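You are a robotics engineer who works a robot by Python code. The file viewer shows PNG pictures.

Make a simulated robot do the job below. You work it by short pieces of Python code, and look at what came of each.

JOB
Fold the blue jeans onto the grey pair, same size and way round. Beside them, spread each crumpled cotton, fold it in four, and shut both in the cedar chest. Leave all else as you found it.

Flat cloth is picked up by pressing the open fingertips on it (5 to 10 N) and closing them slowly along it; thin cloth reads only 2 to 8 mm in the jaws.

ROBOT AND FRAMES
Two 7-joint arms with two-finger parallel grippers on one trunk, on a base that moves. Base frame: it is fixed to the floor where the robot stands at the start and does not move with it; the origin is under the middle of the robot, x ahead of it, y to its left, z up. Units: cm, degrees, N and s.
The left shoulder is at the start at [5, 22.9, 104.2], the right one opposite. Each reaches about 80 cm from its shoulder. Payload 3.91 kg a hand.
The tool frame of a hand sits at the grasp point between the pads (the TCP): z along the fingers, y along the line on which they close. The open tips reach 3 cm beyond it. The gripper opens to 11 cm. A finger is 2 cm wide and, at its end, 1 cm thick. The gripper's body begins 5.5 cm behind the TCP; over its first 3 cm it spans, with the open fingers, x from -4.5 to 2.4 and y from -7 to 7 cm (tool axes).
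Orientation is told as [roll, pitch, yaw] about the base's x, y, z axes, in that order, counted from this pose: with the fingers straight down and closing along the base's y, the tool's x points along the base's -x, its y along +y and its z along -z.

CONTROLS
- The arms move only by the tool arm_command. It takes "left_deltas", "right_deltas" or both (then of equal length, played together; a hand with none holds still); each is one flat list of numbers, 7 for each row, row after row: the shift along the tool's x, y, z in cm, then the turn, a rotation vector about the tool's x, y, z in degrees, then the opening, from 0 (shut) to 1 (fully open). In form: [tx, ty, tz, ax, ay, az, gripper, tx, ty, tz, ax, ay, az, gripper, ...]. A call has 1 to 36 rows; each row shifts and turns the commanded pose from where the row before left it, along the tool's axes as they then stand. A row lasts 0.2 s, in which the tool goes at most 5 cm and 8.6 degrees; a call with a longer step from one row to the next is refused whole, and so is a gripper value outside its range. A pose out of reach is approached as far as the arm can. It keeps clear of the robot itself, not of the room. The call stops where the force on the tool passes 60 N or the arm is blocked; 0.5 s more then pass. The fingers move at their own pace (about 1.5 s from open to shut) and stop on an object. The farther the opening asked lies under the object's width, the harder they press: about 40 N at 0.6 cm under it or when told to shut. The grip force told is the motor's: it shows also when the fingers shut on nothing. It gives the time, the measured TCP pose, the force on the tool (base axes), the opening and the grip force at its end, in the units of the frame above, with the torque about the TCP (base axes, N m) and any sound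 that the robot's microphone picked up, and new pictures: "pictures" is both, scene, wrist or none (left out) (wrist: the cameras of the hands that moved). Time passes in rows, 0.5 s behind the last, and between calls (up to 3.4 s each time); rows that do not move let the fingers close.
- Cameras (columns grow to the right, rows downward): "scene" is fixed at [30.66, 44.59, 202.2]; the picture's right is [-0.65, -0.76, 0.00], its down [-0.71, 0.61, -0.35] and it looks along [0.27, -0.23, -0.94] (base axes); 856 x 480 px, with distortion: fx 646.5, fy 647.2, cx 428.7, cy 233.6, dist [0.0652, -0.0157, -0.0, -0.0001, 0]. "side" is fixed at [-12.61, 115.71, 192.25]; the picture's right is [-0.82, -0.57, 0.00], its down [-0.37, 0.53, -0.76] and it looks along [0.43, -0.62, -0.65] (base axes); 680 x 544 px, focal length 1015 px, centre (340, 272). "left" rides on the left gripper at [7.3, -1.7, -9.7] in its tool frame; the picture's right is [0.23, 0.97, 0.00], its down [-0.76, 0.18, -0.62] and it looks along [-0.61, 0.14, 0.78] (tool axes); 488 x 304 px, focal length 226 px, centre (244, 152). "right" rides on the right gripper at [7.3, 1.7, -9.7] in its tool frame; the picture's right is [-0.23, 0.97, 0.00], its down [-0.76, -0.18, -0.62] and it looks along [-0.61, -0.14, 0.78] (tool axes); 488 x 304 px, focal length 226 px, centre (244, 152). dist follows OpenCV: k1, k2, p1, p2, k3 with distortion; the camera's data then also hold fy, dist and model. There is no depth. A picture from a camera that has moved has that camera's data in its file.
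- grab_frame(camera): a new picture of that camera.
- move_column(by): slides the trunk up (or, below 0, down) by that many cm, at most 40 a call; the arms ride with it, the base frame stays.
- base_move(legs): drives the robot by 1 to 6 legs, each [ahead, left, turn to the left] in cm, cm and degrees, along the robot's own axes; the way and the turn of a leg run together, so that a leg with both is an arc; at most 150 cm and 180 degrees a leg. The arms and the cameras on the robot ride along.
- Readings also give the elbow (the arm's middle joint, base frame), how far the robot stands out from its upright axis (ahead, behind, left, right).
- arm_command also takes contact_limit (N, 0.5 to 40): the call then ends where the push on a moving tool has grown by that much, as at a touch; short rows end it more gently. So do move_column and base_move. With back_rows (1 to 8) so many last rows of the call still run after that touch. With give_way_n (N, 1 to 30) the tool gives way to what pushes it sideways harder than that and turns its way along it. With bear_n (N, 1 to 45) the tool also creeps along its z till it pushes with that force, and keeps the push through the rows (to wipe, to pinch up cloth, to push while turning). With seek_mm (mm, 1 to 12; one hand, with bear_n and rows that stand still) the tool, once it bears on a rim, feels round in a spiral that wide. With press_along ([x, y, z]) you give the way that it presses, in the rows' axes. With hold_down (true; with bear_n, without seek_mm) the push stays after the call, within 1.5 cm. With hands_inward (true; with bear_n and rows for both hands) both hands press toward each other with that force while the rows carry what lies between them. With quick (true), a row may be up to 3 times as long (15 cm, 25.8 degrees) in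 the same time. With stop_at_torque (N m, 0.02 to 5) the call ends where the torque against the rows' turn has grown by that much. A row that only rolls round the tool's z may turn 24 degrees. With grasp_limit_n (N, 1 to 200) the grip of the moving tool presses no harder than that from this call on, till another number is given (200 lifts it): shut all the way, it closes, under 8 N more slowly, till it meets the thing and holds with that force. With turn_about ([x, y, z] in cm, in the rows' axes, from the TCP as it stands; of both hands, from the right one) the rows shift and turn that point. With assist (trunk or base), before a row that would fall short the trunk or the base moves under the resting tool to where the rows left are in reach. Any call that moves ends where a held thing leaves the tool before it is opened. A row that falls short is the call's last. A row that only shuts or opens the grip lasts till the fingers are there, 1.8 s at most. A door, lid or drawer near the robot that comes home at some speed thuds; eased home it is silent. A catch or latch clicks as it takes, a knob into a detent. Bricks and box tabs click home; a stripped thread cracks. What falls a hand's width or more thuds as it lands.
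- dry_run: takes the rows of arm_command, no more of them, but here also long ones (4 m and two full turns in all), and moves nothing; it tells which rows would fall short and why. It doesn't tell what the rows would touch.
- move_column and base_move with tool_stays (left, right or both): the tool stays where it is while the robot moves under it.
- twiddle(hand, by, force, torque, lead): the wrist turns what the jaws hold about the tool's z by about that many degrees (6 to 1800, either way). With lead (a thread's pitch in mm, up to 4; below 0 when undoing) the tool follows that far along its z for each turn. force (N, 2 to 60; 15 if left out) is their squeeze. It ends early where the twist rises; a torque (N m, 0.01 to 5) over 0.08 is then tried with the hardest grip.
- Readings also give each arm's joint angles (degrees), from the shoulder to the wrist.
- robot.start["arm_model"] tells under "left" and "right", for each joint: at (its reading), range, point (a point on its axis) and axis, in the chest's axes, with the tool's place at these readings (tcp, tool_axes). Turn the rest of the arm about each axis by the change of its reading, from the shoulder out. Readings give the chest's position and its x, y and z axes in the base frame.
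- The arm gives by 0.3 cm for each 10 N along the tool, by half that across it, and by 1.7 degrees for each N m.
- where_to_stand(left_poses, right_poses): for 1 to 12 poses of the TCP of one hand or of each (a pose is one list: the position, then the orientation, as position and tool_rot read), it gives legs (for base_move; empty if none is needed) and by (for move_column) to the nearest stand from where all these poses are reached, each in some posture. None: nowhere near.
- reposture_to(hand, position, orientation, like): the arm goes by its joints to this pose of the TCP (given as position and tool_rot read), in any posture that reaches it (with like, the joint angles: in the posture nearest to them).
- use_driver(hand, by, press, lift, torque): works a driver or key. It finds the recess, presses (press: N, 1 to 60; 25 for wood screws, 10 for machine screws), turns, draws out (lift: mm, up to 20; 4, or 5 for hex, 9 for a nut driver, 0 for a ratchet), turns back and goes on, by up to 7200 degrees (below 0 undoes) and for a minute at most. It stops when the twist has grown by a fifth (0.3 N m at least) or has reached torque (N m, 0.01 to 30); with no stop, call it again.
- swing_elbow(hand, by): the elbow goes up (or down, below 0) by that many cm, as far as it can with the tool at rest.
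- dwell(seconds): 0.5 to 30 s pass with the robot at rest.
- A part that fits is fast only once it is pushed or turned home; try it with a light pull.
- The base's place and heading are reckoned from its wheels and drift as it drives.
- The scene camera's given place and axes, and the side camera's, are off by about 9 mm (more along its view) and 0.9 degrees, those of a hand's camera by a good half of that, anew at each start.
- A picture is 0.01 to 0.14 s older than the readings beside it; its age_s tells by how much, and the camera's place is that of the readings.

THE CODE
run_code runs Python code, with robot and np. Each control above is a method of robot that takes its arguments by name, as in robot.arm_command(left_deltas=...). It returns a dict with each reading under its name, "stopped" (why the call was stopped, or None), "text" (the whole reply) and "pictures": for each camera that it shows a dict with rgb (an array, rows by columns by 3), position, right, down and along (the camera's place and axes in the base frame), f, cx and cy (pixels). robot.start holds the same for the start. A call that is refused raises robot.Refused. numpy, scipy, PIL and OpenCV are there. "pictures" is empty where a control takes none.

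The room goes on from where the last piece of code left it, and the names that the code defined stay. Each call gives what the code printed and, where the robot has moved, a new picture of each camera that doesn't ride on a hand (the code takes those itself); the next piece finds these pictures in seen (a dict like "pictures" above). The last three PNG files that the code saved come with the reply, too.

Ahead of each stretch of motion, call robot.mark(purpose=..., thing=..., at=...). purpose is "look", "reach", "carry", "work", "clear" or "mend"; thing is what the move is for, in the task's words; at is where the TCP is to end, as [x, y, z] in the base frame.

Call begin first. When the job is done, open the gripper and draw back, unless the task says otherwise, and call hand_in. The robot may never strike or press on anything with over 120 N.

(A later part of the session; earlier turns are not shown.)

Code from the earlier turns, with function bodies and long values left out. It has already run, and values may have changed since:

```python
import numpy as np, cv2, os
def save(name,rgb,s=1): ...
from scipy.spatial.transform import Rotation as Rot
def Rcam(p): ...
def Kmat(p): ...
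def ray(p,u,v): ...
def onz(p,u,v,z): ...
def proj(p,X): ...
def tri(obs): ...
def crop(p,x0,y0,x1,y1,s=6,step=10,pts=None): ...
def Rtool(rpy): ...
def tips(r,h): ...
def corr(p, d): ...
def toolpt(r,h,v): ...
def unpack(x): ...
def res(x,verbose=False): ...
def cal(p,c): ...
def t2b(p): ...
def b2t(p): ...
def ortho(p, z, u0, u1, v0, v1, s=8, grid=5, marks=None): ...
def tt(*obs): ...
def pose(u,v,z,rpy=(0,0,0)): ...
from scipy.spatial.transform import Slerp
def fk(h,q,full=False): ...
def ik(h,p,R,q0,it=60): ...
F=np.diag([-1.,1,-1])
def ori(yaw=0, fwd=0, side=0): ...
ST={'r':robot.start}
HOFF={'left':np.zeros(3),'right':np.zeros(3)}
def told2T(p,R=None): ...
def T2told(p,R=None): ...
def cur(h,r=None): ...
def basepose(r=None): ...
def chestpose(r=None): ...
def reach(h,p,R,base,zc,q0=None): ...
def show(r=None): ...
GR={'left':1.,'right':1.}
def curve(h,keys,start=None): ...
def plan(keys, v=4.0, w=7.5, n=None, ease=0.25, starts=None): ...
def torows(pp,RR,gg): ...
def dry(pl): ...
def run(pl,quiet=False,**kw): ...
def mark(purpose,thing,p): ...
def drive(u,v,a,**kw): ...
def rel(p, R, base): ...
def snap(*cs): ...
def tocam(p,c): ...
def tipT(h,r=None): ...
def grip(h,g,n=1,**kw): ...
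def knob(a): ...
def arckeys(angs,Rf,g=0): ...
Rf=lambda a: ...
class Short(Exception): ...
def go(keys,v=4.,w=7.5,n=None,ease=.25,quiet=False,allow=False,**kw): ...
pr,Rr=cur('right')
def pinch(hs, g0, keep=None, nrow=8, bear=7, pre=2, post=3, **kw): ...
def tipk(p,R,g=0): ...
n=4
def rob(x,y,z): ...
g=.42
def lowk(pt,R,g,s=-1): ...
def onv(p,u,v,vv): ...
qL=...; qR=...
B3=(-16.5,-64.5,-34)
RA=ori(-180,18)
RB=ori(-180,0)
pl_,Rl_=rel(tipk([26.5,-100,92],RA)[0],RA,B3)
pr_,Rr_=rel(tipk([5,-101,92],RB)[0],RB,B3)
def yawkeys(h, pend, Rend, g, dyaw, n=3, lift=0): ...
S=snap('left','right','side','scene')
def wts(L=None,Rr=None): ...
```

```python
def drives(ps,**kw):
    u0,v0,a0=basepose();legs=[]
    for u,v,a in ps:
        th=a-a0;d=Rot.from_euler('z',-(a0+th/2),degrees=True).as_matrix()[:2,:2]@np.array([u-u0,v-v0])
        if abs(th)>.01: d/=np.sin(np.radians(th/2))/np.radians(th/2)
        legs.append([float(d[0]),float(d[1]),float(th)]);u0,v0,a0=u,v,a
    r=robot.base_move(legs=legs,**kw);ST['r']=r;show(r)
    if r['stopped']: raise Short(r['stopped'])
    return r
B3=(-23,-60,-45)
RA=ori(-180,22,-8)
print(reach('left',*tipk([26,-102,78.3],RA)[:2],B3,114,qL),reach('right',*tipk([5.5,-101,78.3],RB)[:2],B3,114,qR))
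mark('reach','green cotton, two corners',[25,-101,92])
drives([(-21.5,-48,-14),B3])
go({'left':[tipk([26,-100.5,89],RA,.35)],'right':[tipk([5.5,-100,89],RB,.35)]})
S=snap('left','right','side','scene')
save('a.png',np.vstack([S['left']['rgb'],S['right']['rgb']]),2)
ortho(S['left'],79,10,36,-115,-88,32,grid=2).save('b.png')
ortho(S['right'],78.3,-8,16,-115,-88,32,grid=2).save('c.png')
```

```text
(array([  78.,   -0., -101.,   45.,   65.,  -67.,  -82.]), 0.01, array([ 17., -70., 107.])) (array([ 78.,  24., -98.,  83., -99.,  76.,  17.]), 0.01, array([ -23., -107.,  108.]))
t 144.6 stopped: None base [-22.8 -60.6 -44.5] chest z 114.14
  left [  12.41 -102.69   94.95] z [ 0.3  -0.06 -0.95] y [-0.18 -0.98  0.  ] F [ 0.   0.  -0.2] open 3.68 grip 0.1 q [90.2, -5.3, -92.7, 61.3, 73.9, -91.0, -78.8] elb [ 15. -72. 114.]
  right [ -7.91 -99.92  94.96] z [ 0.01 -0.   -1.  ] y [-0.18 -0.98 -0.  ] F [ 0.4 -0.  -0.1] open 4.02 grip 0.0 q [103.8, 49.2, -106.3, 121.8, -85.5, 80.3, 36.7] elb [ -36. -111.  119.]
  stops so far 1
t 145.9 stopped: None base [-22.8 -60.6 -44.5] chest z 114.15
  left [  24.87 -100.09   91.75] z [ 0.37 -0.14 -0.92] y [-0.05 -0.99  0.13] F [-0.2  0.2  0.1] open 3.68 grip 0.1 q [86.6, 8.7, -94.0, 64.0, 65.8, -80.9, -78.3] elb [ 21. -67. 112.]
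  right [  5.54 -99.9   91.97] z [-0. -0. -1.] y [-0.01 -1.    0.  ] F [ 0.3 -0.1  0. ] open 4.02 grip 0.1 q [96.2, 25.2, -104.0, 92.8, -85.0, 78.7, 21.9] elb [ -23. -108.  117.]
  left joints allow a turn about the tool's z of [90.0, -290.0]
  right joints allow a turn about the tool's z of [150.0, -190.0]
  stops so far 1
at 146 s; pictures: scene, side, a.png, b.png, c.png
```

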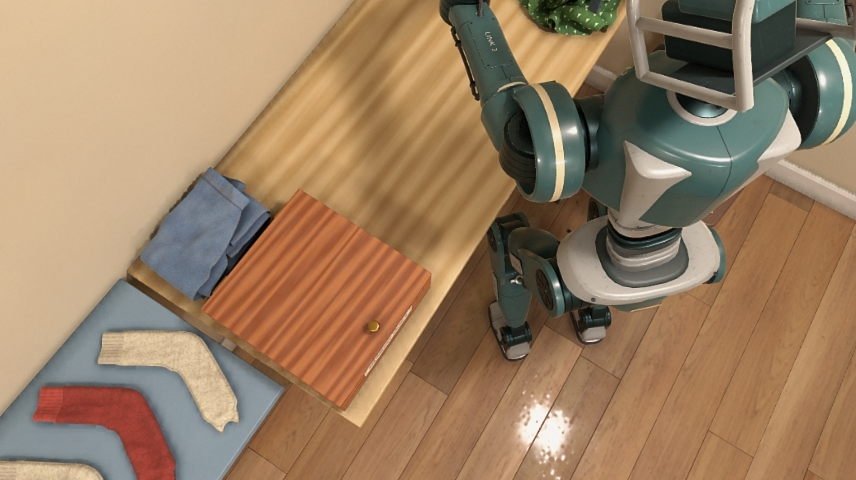

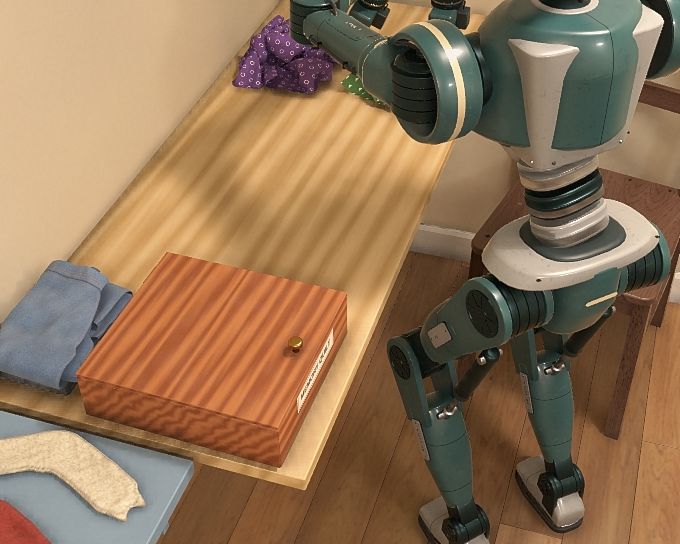

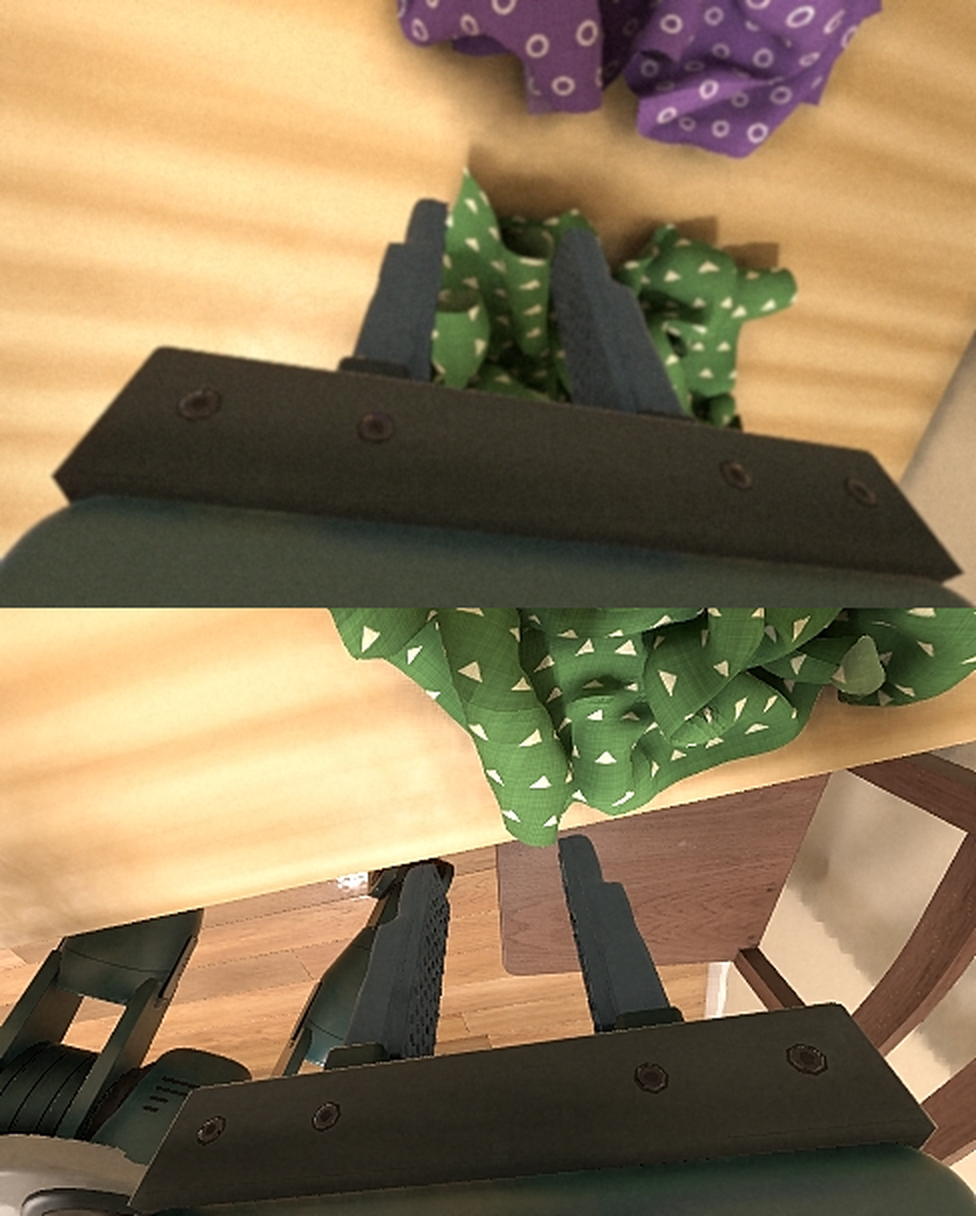

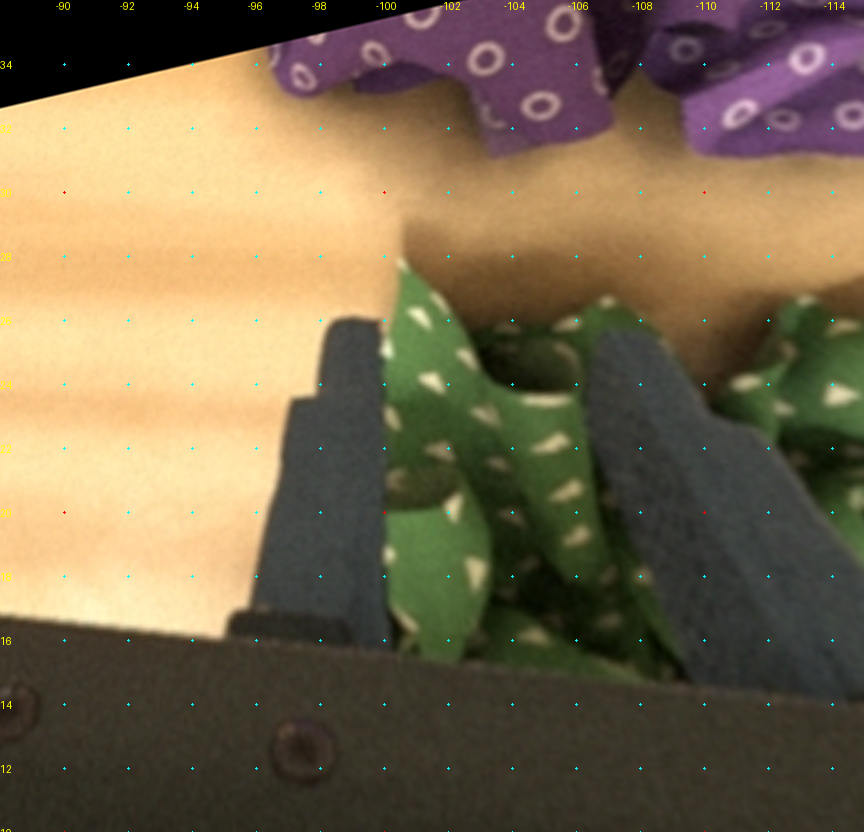

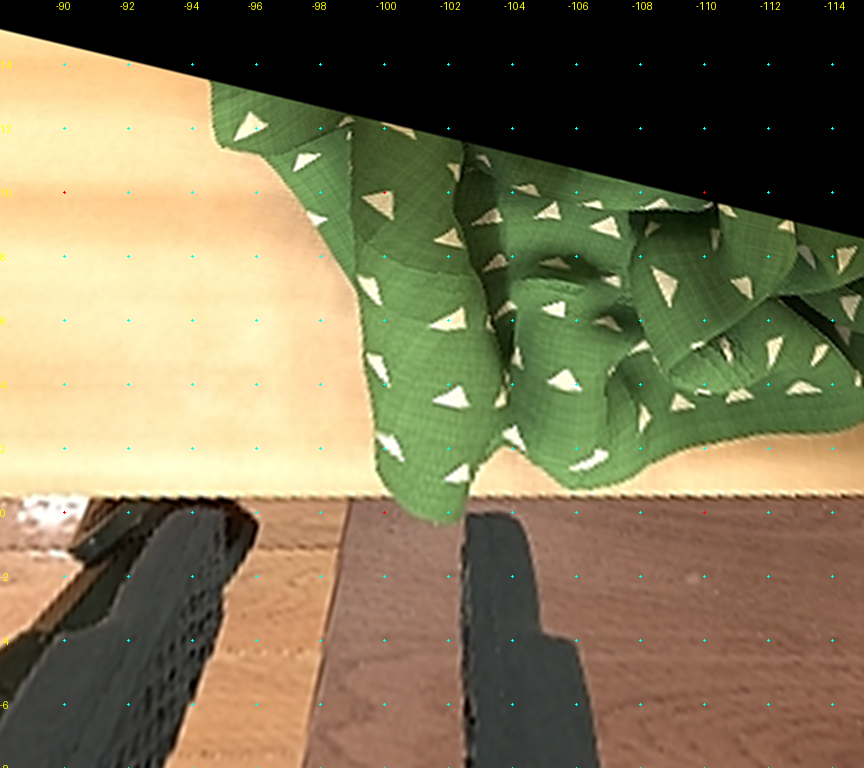

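```python
mark('reach','green cotton, two corners',[24.7,-100.7,81.2])
go({'left':[tipk([25.9,-101,85],RA,.35),tipk([25.9,-101.1,82],RA,.35),tipk([25.9,-101.1,80.6],RA,.35)],
    'right':[tipk([7.1,-95.8,84],RB,.31),tipk([7.1,-95.9,79.6],RB,.3),tipk([7.1,-98.4,79.3],RB,.3)]},v=1.8)
S=snap('left','right')
save('a.png',np.vstack([S['left']['rgb'],S['right']['rgb']]),2)
ortho(S['right'],78.3,-2,14,-110,-90,40,grid=2).save('c.png')
```

```text
t 148.5 stopped: None base [-22.8 -60.6 -44.5] chest z 114.49
  left [  24.79 -100.73   83.34] z [ 0.37 -0.14 -0.92] y [-0.05 -0.99  0.13] F [0.  0.1 0.3] open 3.68 grip 0.1 q [78.2, 4.7, -97.5, 55.7, 60.8, -72.1, -77.9] elb [ 19. -68. 108.]
  right [  7.05 -98.5   82.33] z [ 0.01  0.   -1.  ] y [ 0. -1. -0.] F [0.3 0.1 0.2] open 3.42 grip 0.1 q [85.8, 19.6, -108.4, 85.8, -92.7, 69.6, 22.3] elb [ -20. -107.  112.]
  left joints allow a turn about the tool's z of [90.0, -290.0]
  right joints allow a turn about the tool's z of [150.0, -190.0]
  stops so far 1
at 149 s; pictures: scene, side, a.png, c.png
```

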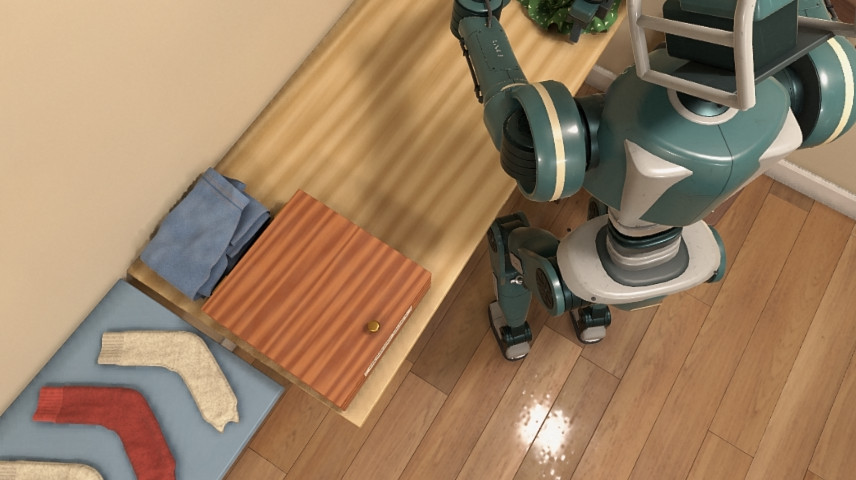

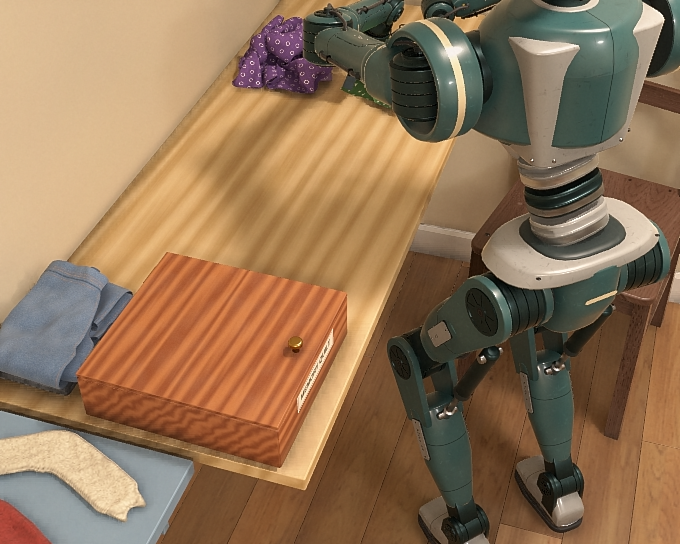

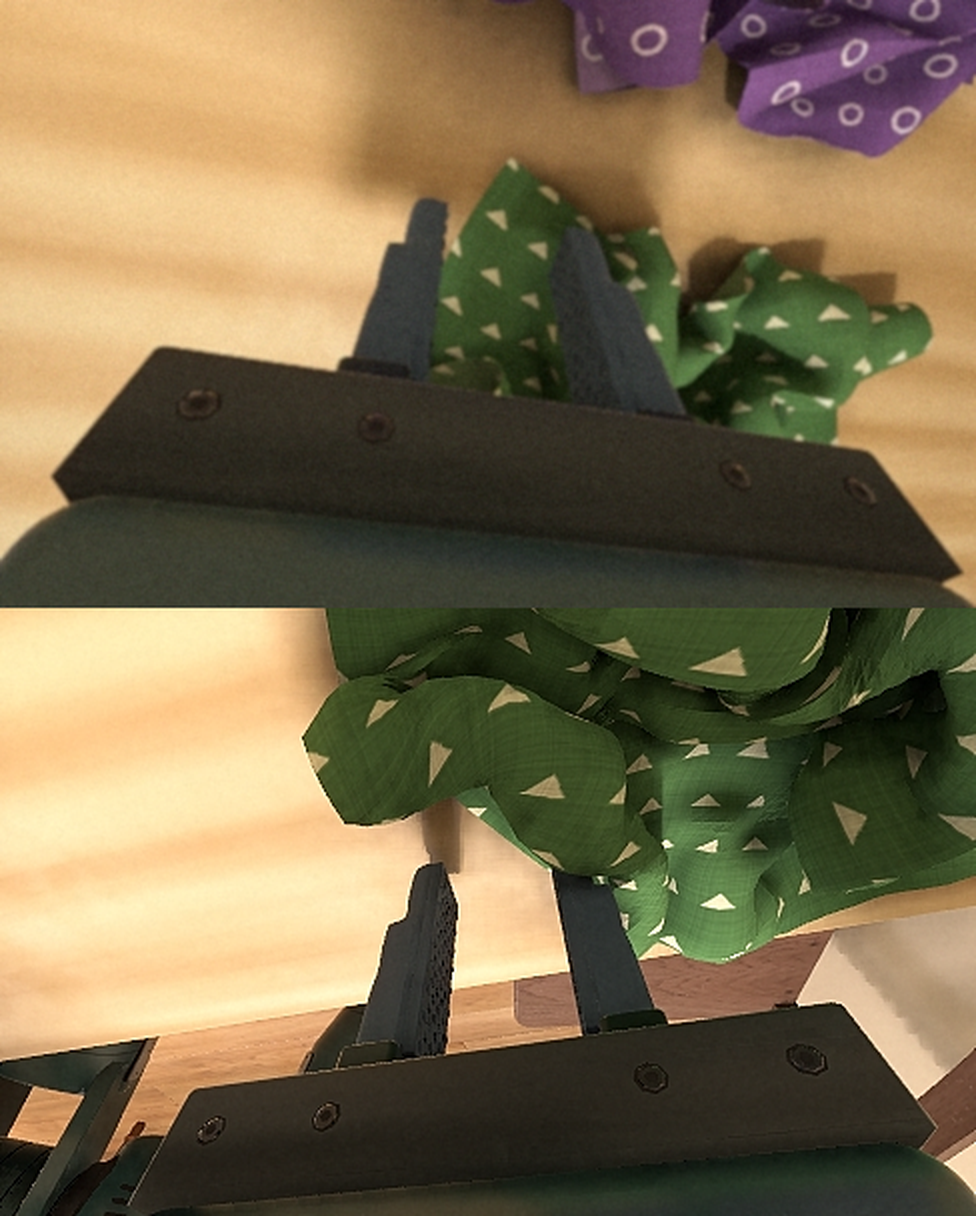

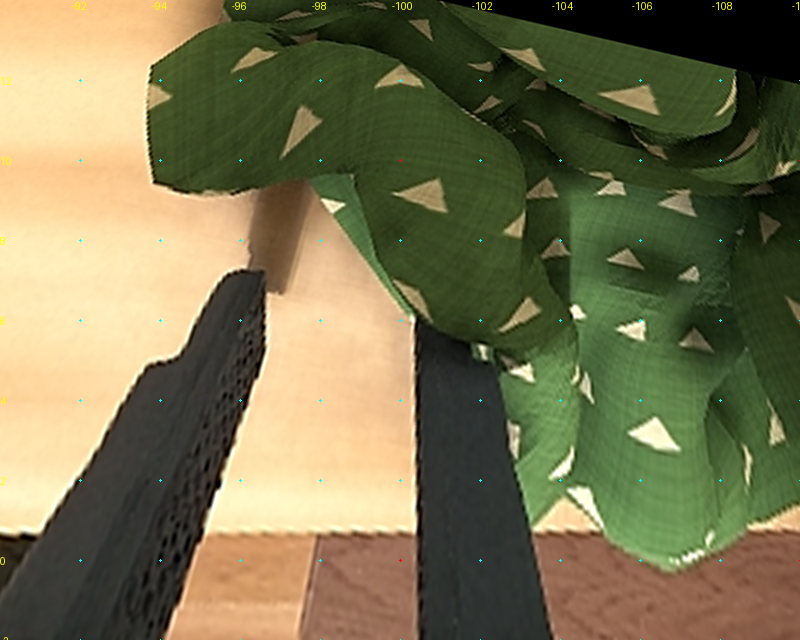

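```python
go({'left':[tipk([26.1,-101.1,79.3],RA,.35),tipk([26.1,-101.1,78.2],RA,.35)],'right':[tipk([7.3,-99.3,79.1],RB,.3),tipk([7.3,-99.3,78.0],RB,.3)]},v=1.,contact_limit=4)
r=pinch(['left','right'],{'left':.335,'right':.3},bear=6,nrow=9)
S=snap('left','right')
save('a.png',np.vstack([S['left']['rgb'],S['right']['rgb']]),2)
```

```text
t 150.3 stopped: stopped in row 4 (left hand): the force on the tool changed by as much as was asked; the commanded pose now lies on the row's line, as far along as the tool got base [-22.8 -60.6 -44.5] chest z 114.48
  left [  24.99 -100.73   81.3 ] z [ 0.37 -0.13 -0.92] y [-0.05 -0.99  0.12] F [-0.3  0.1  0.6] open 3.96 grip 0.1 q [76.1, 3.4, -97.7, 52.2, 60.1, -70.3, -79.1] elb [ 18. -69. 107.]
  right [  7.34 -99.24  81.32] z [-0.   -0.01 -1.  ] y [ 0.01 -1.    0.01] F [ 0.5 -0.2  1. ] open 3.42 grip 0.1 q [84.7, 18.8, -108.7, 83.1, -93.0, 69.3, 20.7] elb [ -20. -107.  111.]
  left joints allow a turn about the tool's z of [90.0, -290.0]
  right joints allow a turn about the tool's z of [150.0, 0.0]
  stops so far 1
  stopped in row 4 (left hand) the force on the tool changed by as much as was asked; the commanded pose now lies on the row's line, as far along as the tool got
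t 159.6 stopped: None base [-22.8 -60.6 -44.5] chest z 114.49
  left [  25.19 -100.81   81.04] z [ 0.37 -0.14 -0.92] y [-0.05 -0.99  0.13] F [0.4 0.8 5.4] open 0.0 grip 31.1 q [75.6, 3.1, -97.3, 51.0, 59.7, -69.7, -79.8] elb [ 18. -69. 106.]
  right [  7.33 -99.27  81.27] z [-0.   -0.01 -1.  ] y [ 0.   -1.    0.01] F [ 0.4 -1.5  5.9] open 0.0 grip 31.1 q [84.5, 18.8, -108.6, 82.8, -93.1, 69.4, 20.7] elb [ -20. -107.  111.]
  left_mean force [-1.48, 1.16, 5.47]
  right_mean force [0.15, -0.39, 5.8]
  left joints allow a turn about the tool's z of [90.0, -290.0]
  right joints allow a turn about the tool's z of [150.0, 0.0]
  stops so far 1
at 160 s; pictures: scene, side, a.png
```

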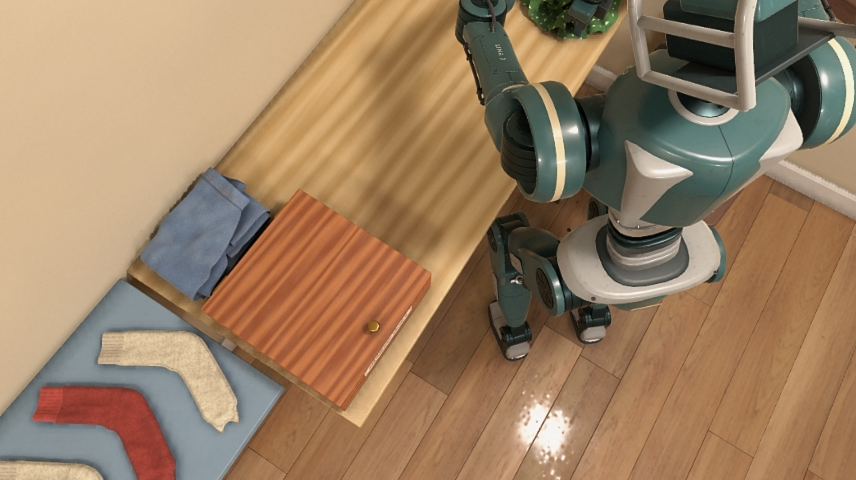

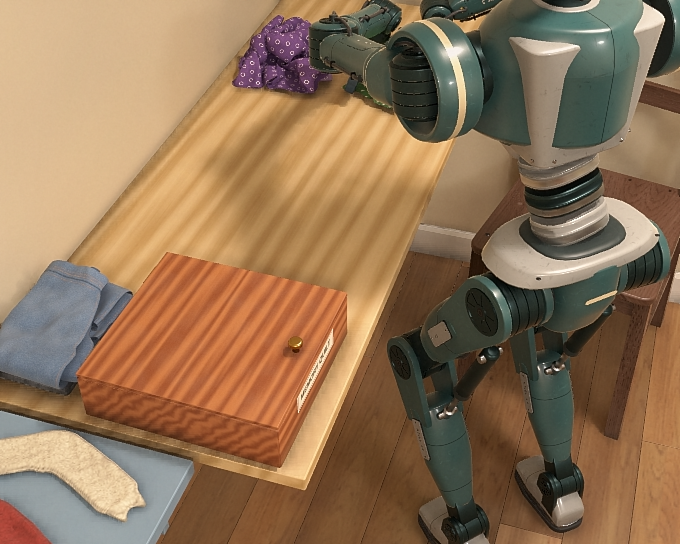

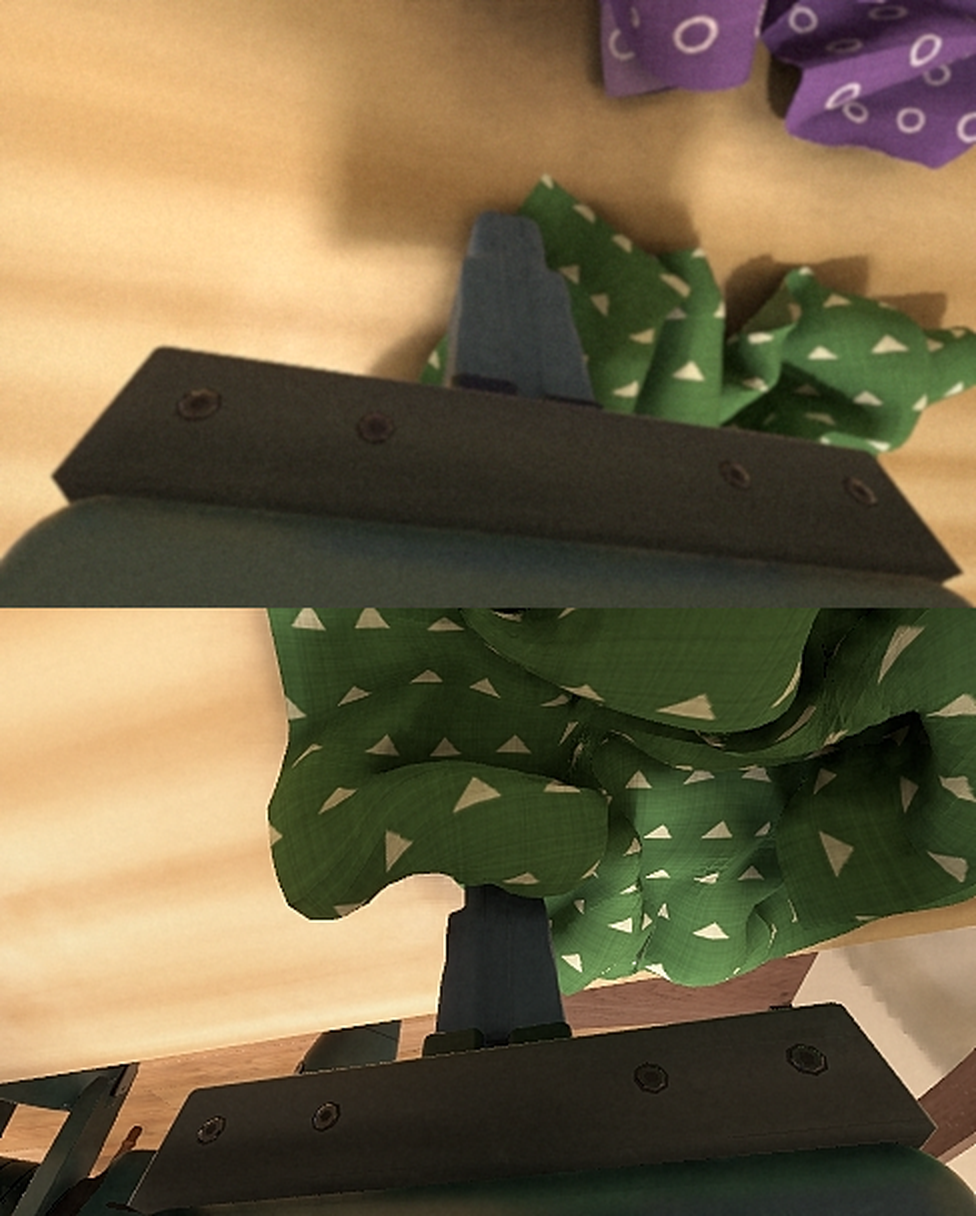

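```python
RA=ori(-180,24,0)
mark('mend','green cotton, corners: pinch again',[23,-102.7,81.2])
go({'left':[tipk([25.8,-101.2,80],ori(-180,22,-6),.1),tipk([24.5,-102.5,82.5],RA,.28)],'right':[tipk([7.3,-99.0,79.6],RB,.1),tipk([6.5,-97.5,81],RB,.28)]},v=1.2)
S=snap('left','right')
save('a.png',np.vstack([S['left']['rgb'],S['right']['rgb']]),2)
ortho(S['left'],78.8,14,34,-112,-92,40,grid=2).save('b.png')
ortho(S['right'],78.3,-2,14,-110,-90,40,grid=2).save('c.png')
```

```text
t 162.3 stopped: None base [-22.8 -60.6 -44.5] chest z 114.47
  left [  23.31 -102.4    84.92] z [ 0.4   0.   -0.92] y [-0.   -1.   -0.01] F [1.5 0.4 0.3] open 3.14 grip 0.0 q [66.8, -9.2, -62.2, 39.2, 27.9, -89.4, -93.0] elb [ 12. -72. 103.]
  right [  6.43 -97.47  83.7 ] z [ 0.    0.01 -1.  ] y [ 0.   -1.   -0.01] F [-1.1 -0.1 -0.3] open 3.14 grip 0.1 q [87.1, 20.4, -107.6, 89.3, -92.4, 71.1, 25.0] elb [ -21. -107.  112.]
  left joints allow a turn about the tool's z of [80.0, -280.0]
  right joints allow a turn about the tool's z of [150.0, -190.0]
  stops so far 1
at 162 s; pictures: scene, side, a.png, b.png, c.png
```

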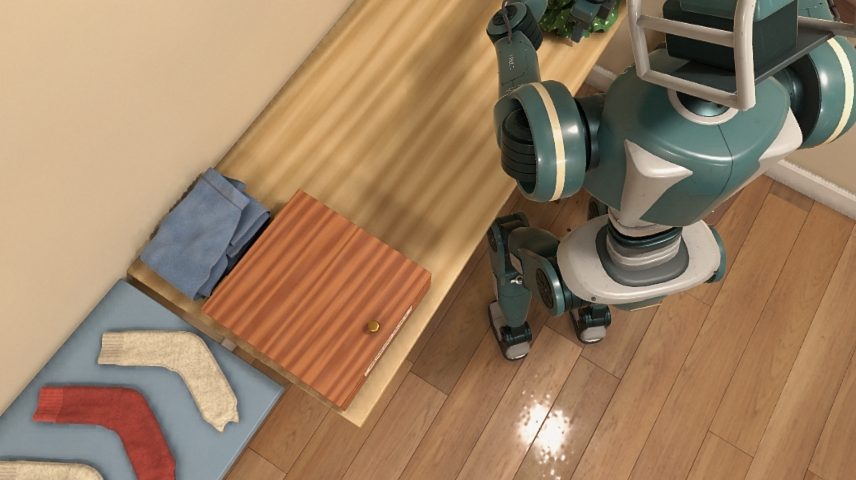

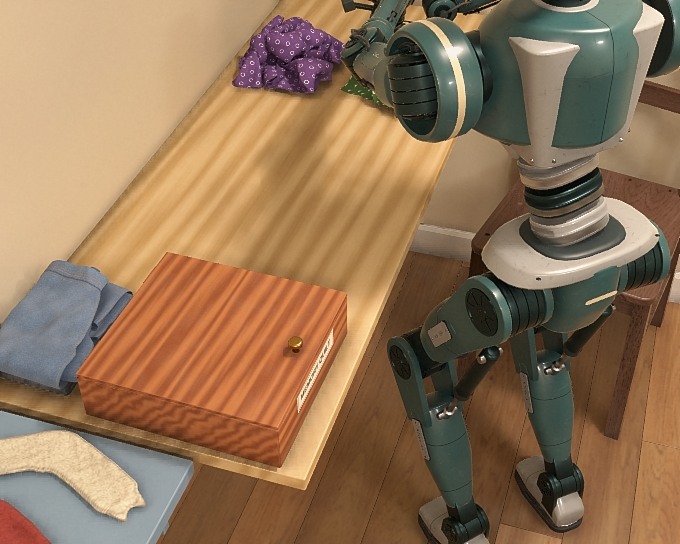

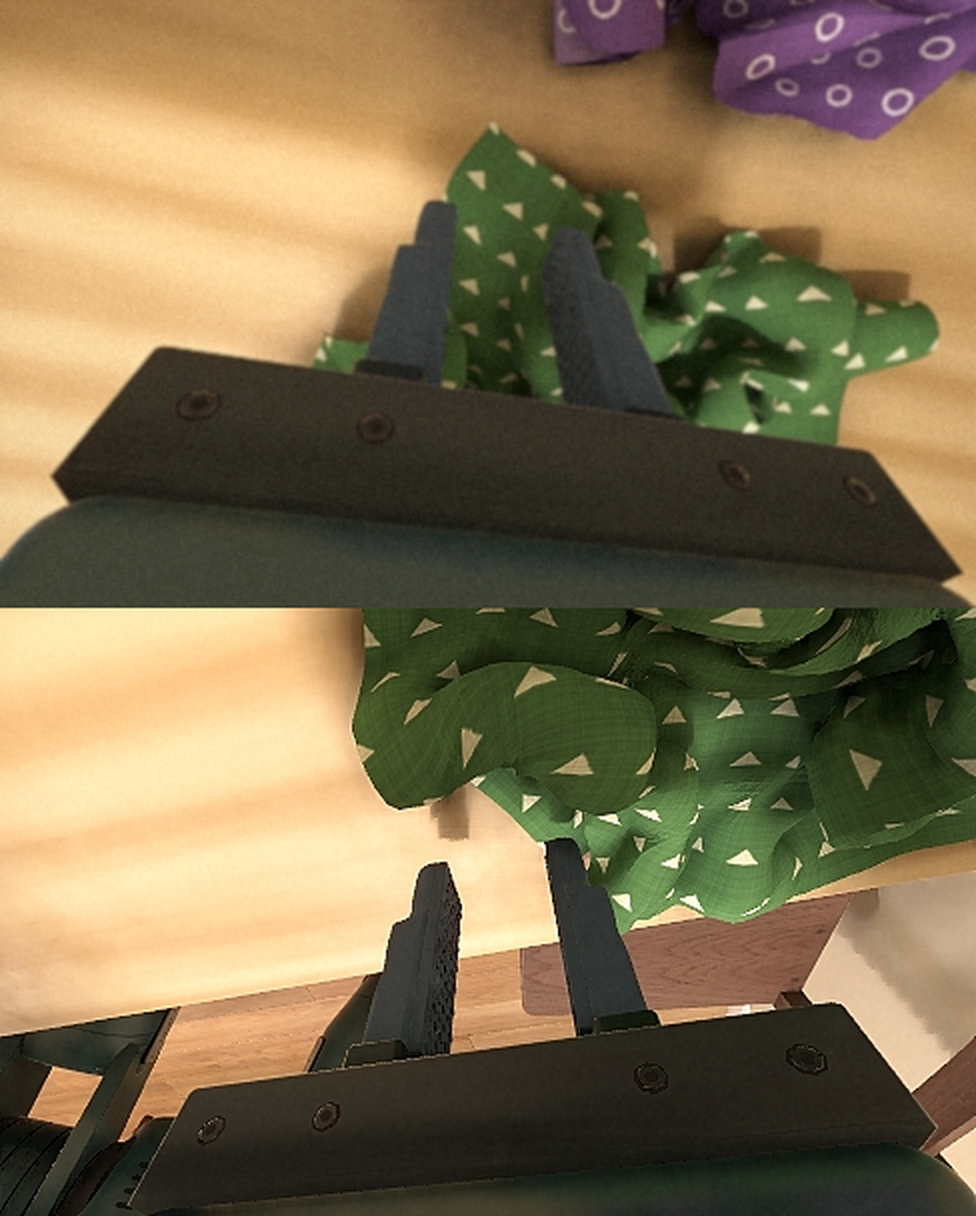

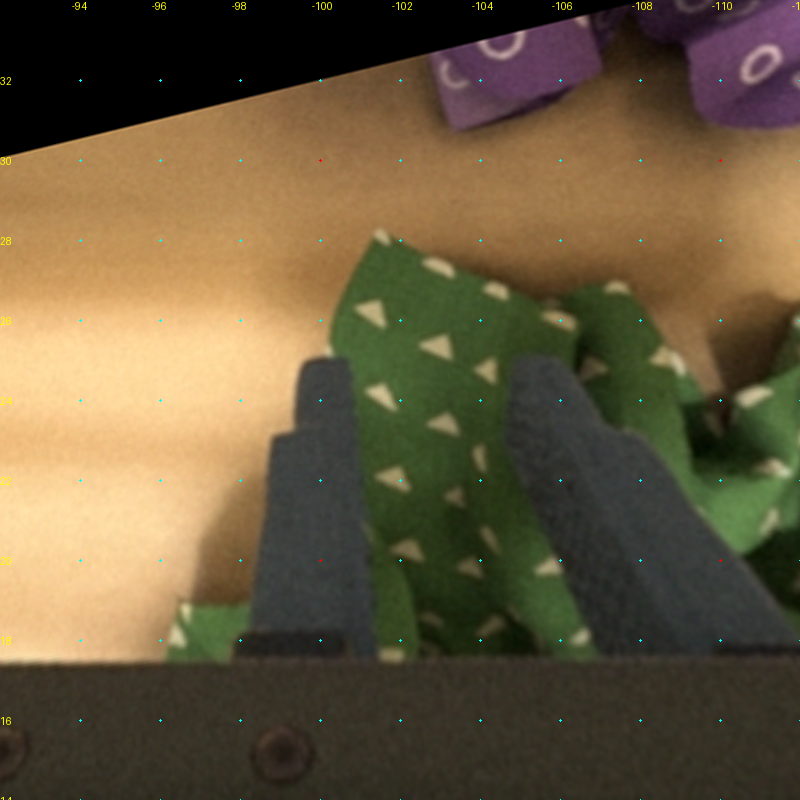

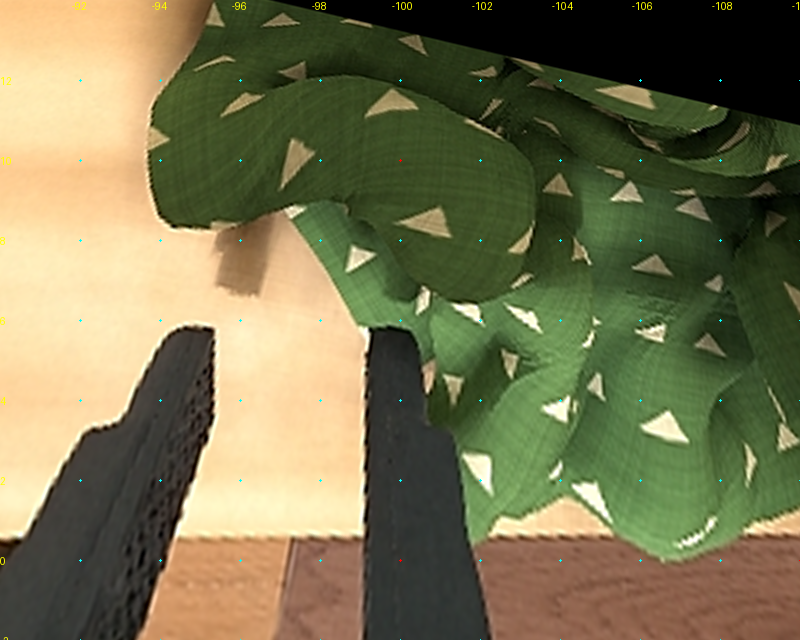

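```python
RBd=ori(-180,0,3)
go({'left':[tipk([25,-102.8,79.6],RA,.3),tipk([25,-102.8,78.2],RA,.3)],'right':[tipk([6.9,-97.5,79.4],RBd,.285),tipk([6.9,-97.5,78.0],RBd,.285)]},v=1.2,contact_limit=4)
n=10;g=.3
Lr=[[0,0,0,0,0,0,g]]*2+[[0,0,0,0,0,0,g*(1-(i+1)/n)] for i in range(n)]+[[0]*7]*3
Rr=[[0,0,0,0,0,0,.285]]*2+[[0,-.5,0,0,0,0,.285]]*n+[[0,0,0,0,0,0,.285]]*3
r=robot.arm_command(left_deltas=[float(x) for x in np.ravel(Lr)],right_deltas=[float(x) for x in np.ravel(Rr)],bear_n=7);ST['r']=r;GR['left']=0;show()
S=snap('left','right')
save('a.png',np.vstack([S['left']['rgb'],S['right']['rgb']]),2)
ortho(S['right'],78.3,-2,14,-106,-86,40,grid=2).save('c.png')
```

```text
Traceback (most recent call last):
  File "code55", line 3, in <module>
    go({'left':[tipk([25,-102.8,79.6],RA,.3),tipk([25,-102.8,78.2],RA,.3)],'right':[tipk([6.9,-97.5,79.4],RBd,.285),tipk([6.9,-97.5,78.0],RBd,.285)]},v=1.2,contact_limit=4)
    ~~^^^^^^^^^^^^^^^^^^^^^^^^^^^^^^^^^^^^^^^^^^^^^^^^^^^^^^^^^^^^^^^^^^^^^^^^^^^^^^^^^^^^^^^^^^^^^^^^^^^^^^^^^^^^^^^^^^^^^^^^^^^^^^^^^^^^^^^^^^^^^^^^^^^^^^^^^^^^^^^^^^^^^^
  File "code18", line 9, in go
    if 'every row is in reach' not in d['text'] and not allow: raise Short('NOT RUN: '+d['text'])
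                                                               ^^^^^^^^^^^^^^^^^^^^^^^^^^^^^^^^^^
Short: NOT RUN: left hand would fall short: row 3 (row 3: the arm would meet the other arm; short by 0.4 cm and 0.0 degrees; the last pose is in reach with the trunk moved by -5.0 cm; with assist the robot looks for a place from which the rows are in reach)
at 162 s; pictures: scene, side
```

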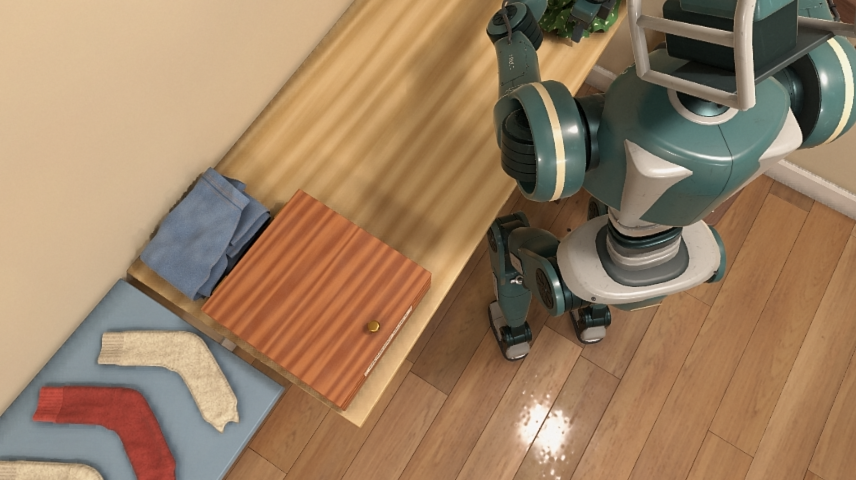

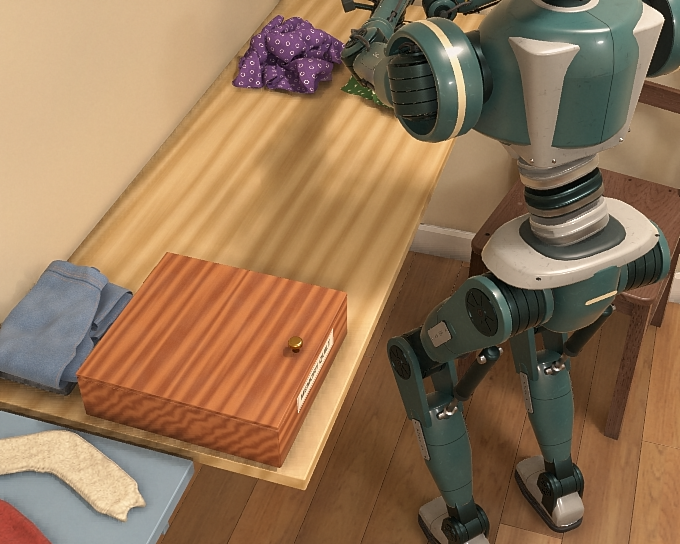

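```python
def ori2(yaw,pitch=0,roll=0): return ori(yaw)@Rot.from_euler('y',pitch,degrees=True).as_matrix()@Rot.from_euler('x',roll,degrees=True).as_matrix()
RA=ori2(-205,19);RB=ori2(-180,14);RBd=ori(-180,14,3)
go({'left':[tipk([25.2,-103.0,80.3],RA,.29),tipk([25.2,-103.0,78.2],RA,.29)],'right':[tipk([6.6,-97.5,79.9],RBd,.285),tipk([6.6,-97.5,78.1],RBd,.285)]},v=1.2,contact_limit=4)
n=10;g=.29
Lr=[[0,0,0,0,0,0,g]]*2+[[0,0,0,0,0,0,g*(1-(i+1)/n)] for i in range(n)]+[[0]*7]*3
Rr=[[0,0,0,0,0,0,.285]]*2+[[0,-.5,.026,0,0,0,.285]]*n+[[0,0,0,0,0,0,.285]]*3
kw=dict(left_deltas=[float(x) for x in np.ravel(Lr)],right_deltas=[float(x) for x in np.ravel(Rr)])
d=robot.dry_run(**kw);print(d['text']);assert 'every row' in d['text']
r=robot.arm_command(**kw,bear_n=7);ST['r']=r;GR['left']=0;show()
S=snap('left','right')
save('a.png',np.vstack([S['left']['rgb'],S['right']['rgb']]),2)
ortho(S['right'],78.3,-2,14,-106,-86,40,grid=2).save('c.png')
```

```text
t 164.9 stopped: stopped in row 7 (right hand): the force on the tool changed by as much as was asked; the commanded pose now lies on the row's line, as far along as the tool got base [-22.8 -60.6 -44.5] chest z 114.47
  left [  24.34 -102.61   81.56] z [ 0.3  -0.14 -0.94] y [-0.41 -0.91  0.  ] F [-0.1  0.  -0.3] open 3.14 grip 0.0 q [63.3, -3.6, -62.1, 43.3, 33.9, -79.3, -117.3] elb [ 14. -70. 101.]
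  right [  5.95 -97.68  81.48] z [ 0.23  0.05 -0.97] y [ 0.01 -1.   -0.05] F [ 0.4 -0.1  1.3] open 3.14 grip 0.4 q [82.9, 29.0, -107.5, 97.6, -103.4, 56.7, 27.9] elb [ -25. -109.  110.]
  left joints allow a turn about the tool's z of [60.0, -300.0]
  right joints allow a turn about the tool's z of [150.0, -200.0]
  stops so far 1
  stopped in row 7 (right hand) the force on the tool changed by as much as was asked; the commanded pose now lies on the row's line, as far along as the tool got
every row is in reach
t 168.1 stopped: None base [-22.8 -60.6 -44.5] chest z 114.49
  left [  24.57 -102.91   81.06] z [ 0.3  -0.15 -0.94] y [-0.42 -0.91  0.01] F [ 0.1 -0.3  7.4] open 0.44 grip 8.7 q [63.3, -4.4, -62.0, 40.7, 33.8, -77.1, -118.7] elb [ 14. -70. 102.]
  right [  6.03 -92.71  81.43] z [ 0.24  0.05 -0.97] y [ 0.01 -1.   -0.04] F [ 0.3 -1.7  7.6] open 3.16 grip 0.5 q [82.0, 24.8, -107.6, 102.2, -108.9, 58.6, 38.3] elb [ -23. -108.  110.]
  left_mean force [0.26, -0.27, 7.36]
  right_mean force [0.9, -1.45, 6.77]
  left joints allow a turn about the tool's z of [60.0, -310.0]
  right joints allow a turn about the tool's z of [140.0, -210.0]
  stops so far 1
at 168 s; pictures: scene, side, a.png, c.png
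```

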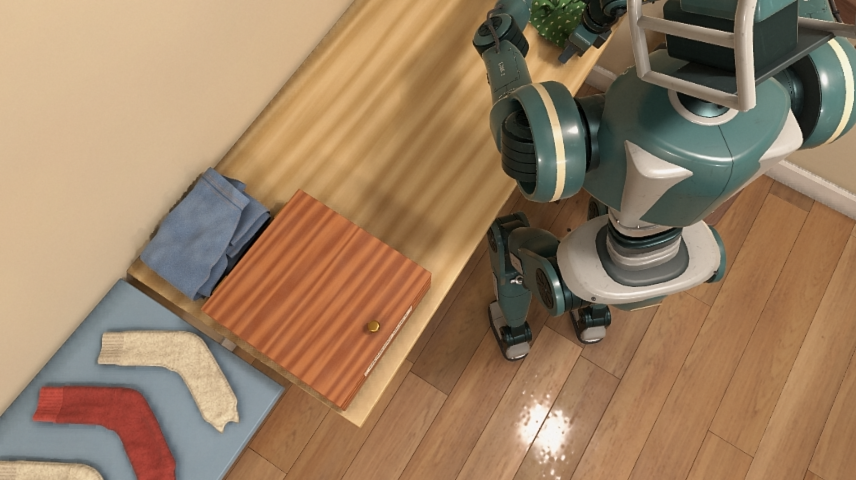

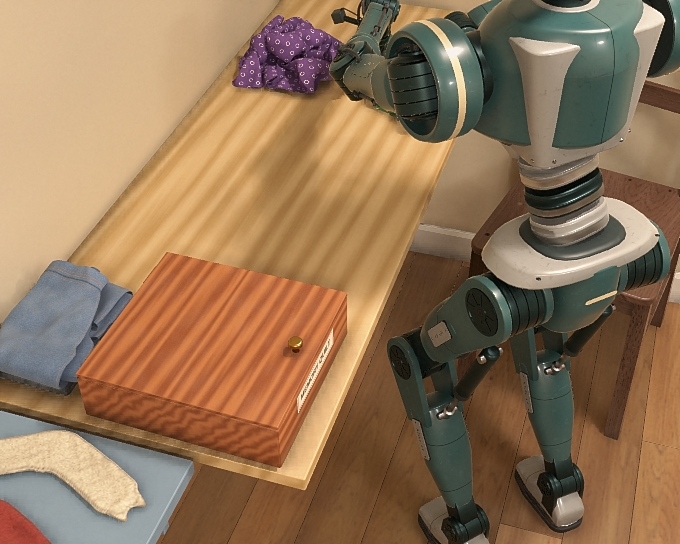

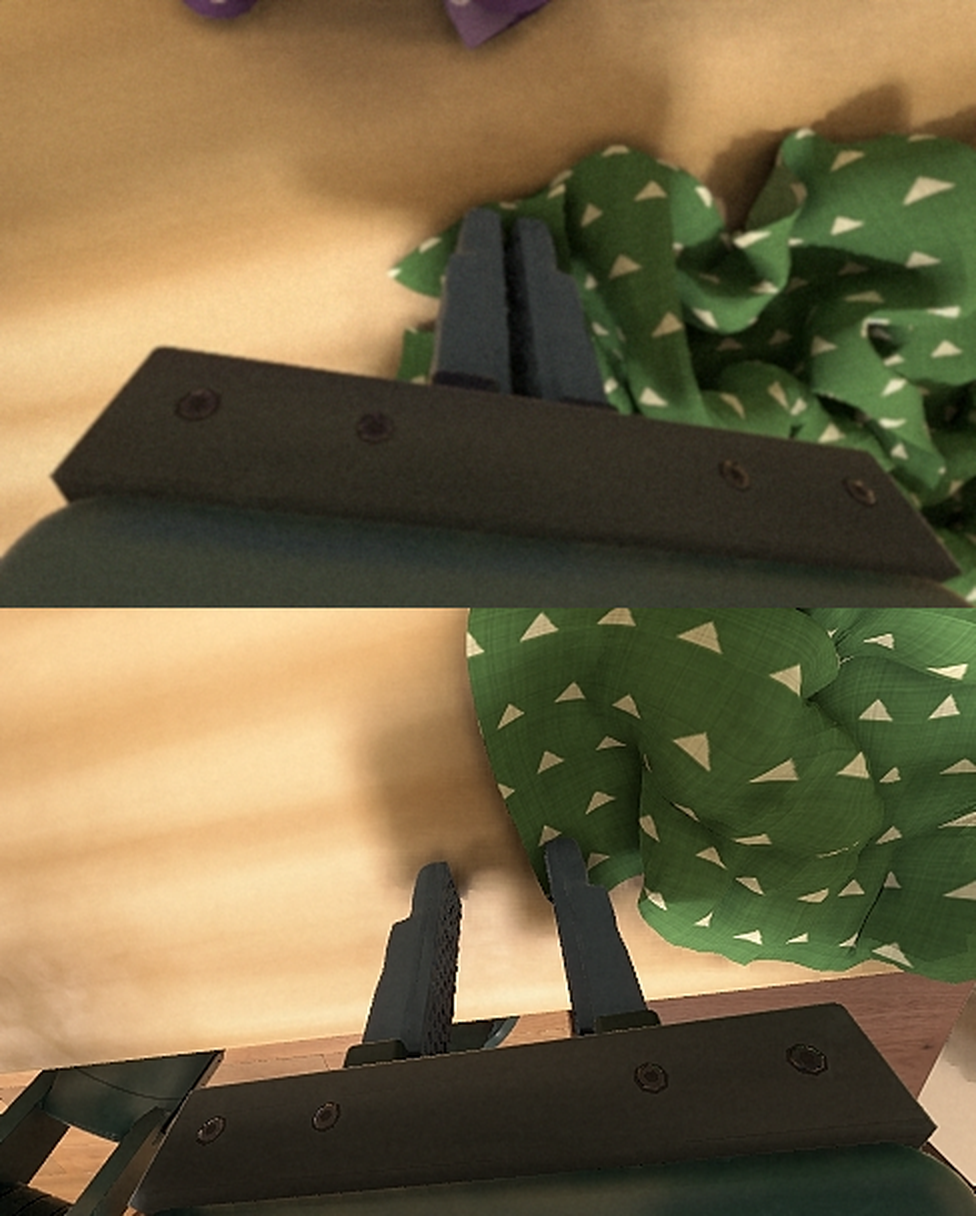

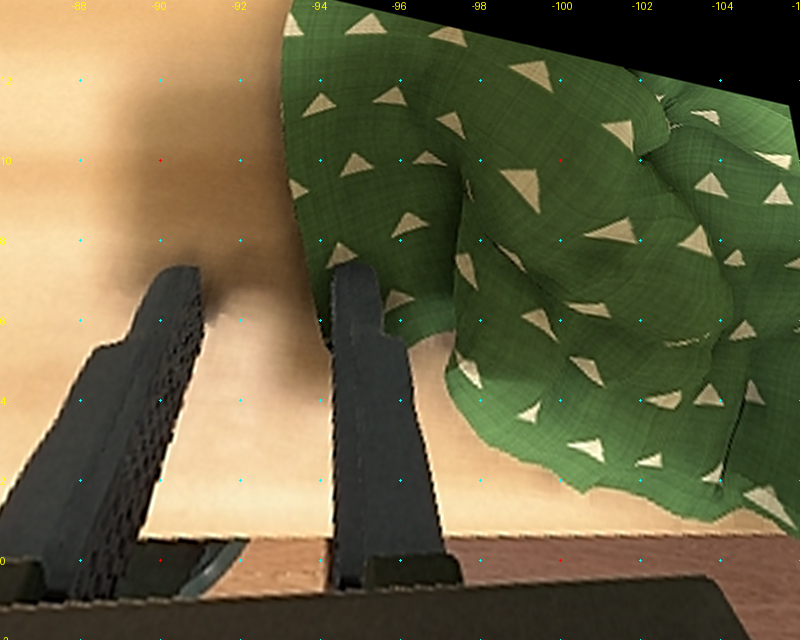

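```python
Rr=[[0,0,0,0,0,0,.285]]+[[-.1,-.6,.03,0,0,0,.285]]*7+[[0,0,0,0,0,0,.285]]
kw=dict(right_deltas=[float(x) for x in np.ravel(Rr)])
d=robot.dry_run(**kw);print(d['text']);assert 'every row' in d['text']
r=robot.arm_command(**kw,bear_n=6);ST['r']=r;show()
p,R=cur('right');tp=p+3*R[:,2]
go({'right':[tipk(tp+[0,0,2.0],RB,.285),tipk(tp+[0,-2,3],RB,.285)]},v=1.5)
S=snap('left','right')
save('a.png',np.vstack([S['left']['rgb'],S['right']['rgb']]),2)
ortho(S['right'],78.6,-2,14,-102,-82,40,grid=2).save('c.png')
```

```text
every row is in reach
t 170.2 stopped: None base [-22.8 -60.6 -44.5] chest z 114.49
  left [  24.57 -102.91   81.06] z [ 0.3  -0.15 -0.94] y [-0.42 -0.91  0.01] F [ 0.2 -0.3  7.6] open 0.44 grip 9.2 q [63.3, -4.4, -62.0, 40.7, 33.8, -77.1, -118.6] elb [ 14. -70. 102.]
  right [  5.36 -88.52  81.44] z [ 0.24  0.05 -0.97] y [ 0.01 -1.   -0.04] F [ 1.3 -1.4  5.5] open 3.16 grip 0.2 q [81.0, 21.6, -107.7, 106.6, -113.3, 61.1, 46.8] elb [ -22. -107.  109.]
  right joints allow a turn about the tool's z of [170.0, -230.0]
  stops so far 1
t 171.4 stopped: None base [-22.8 -60.6 -44.5] chest z 114.49
  left [  24.58 -102.92   81.06] z [ 0.3  -0.15 -0.94] y [-0.42 -0.91  0.01] F [ 0.1 -0.1  7.4] open 0.44 grip 8.2 q [63.4, -4.4, -62.0, 40.8, 33.9, -77.2, -118.6] elb [ 14. -70. 102.]
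  right [  5.23 -90.32  84.1 ] z [ 0.25  0.01 -0.97] y [-0.   -1.   -0.01] F [ 0.3 -0.1  0.5] open 3.14 grip 0.1 q [84.2, 23.9, -106.2, 108.8, -111.7, 63.9, 46.3] elb [ -22. -108.  111.]
  right joints allow a turn about the tool's z of [170.0, -230.0]
  stops so far 1
at 171 s; pictures: scene, side, a.png, c.png
```

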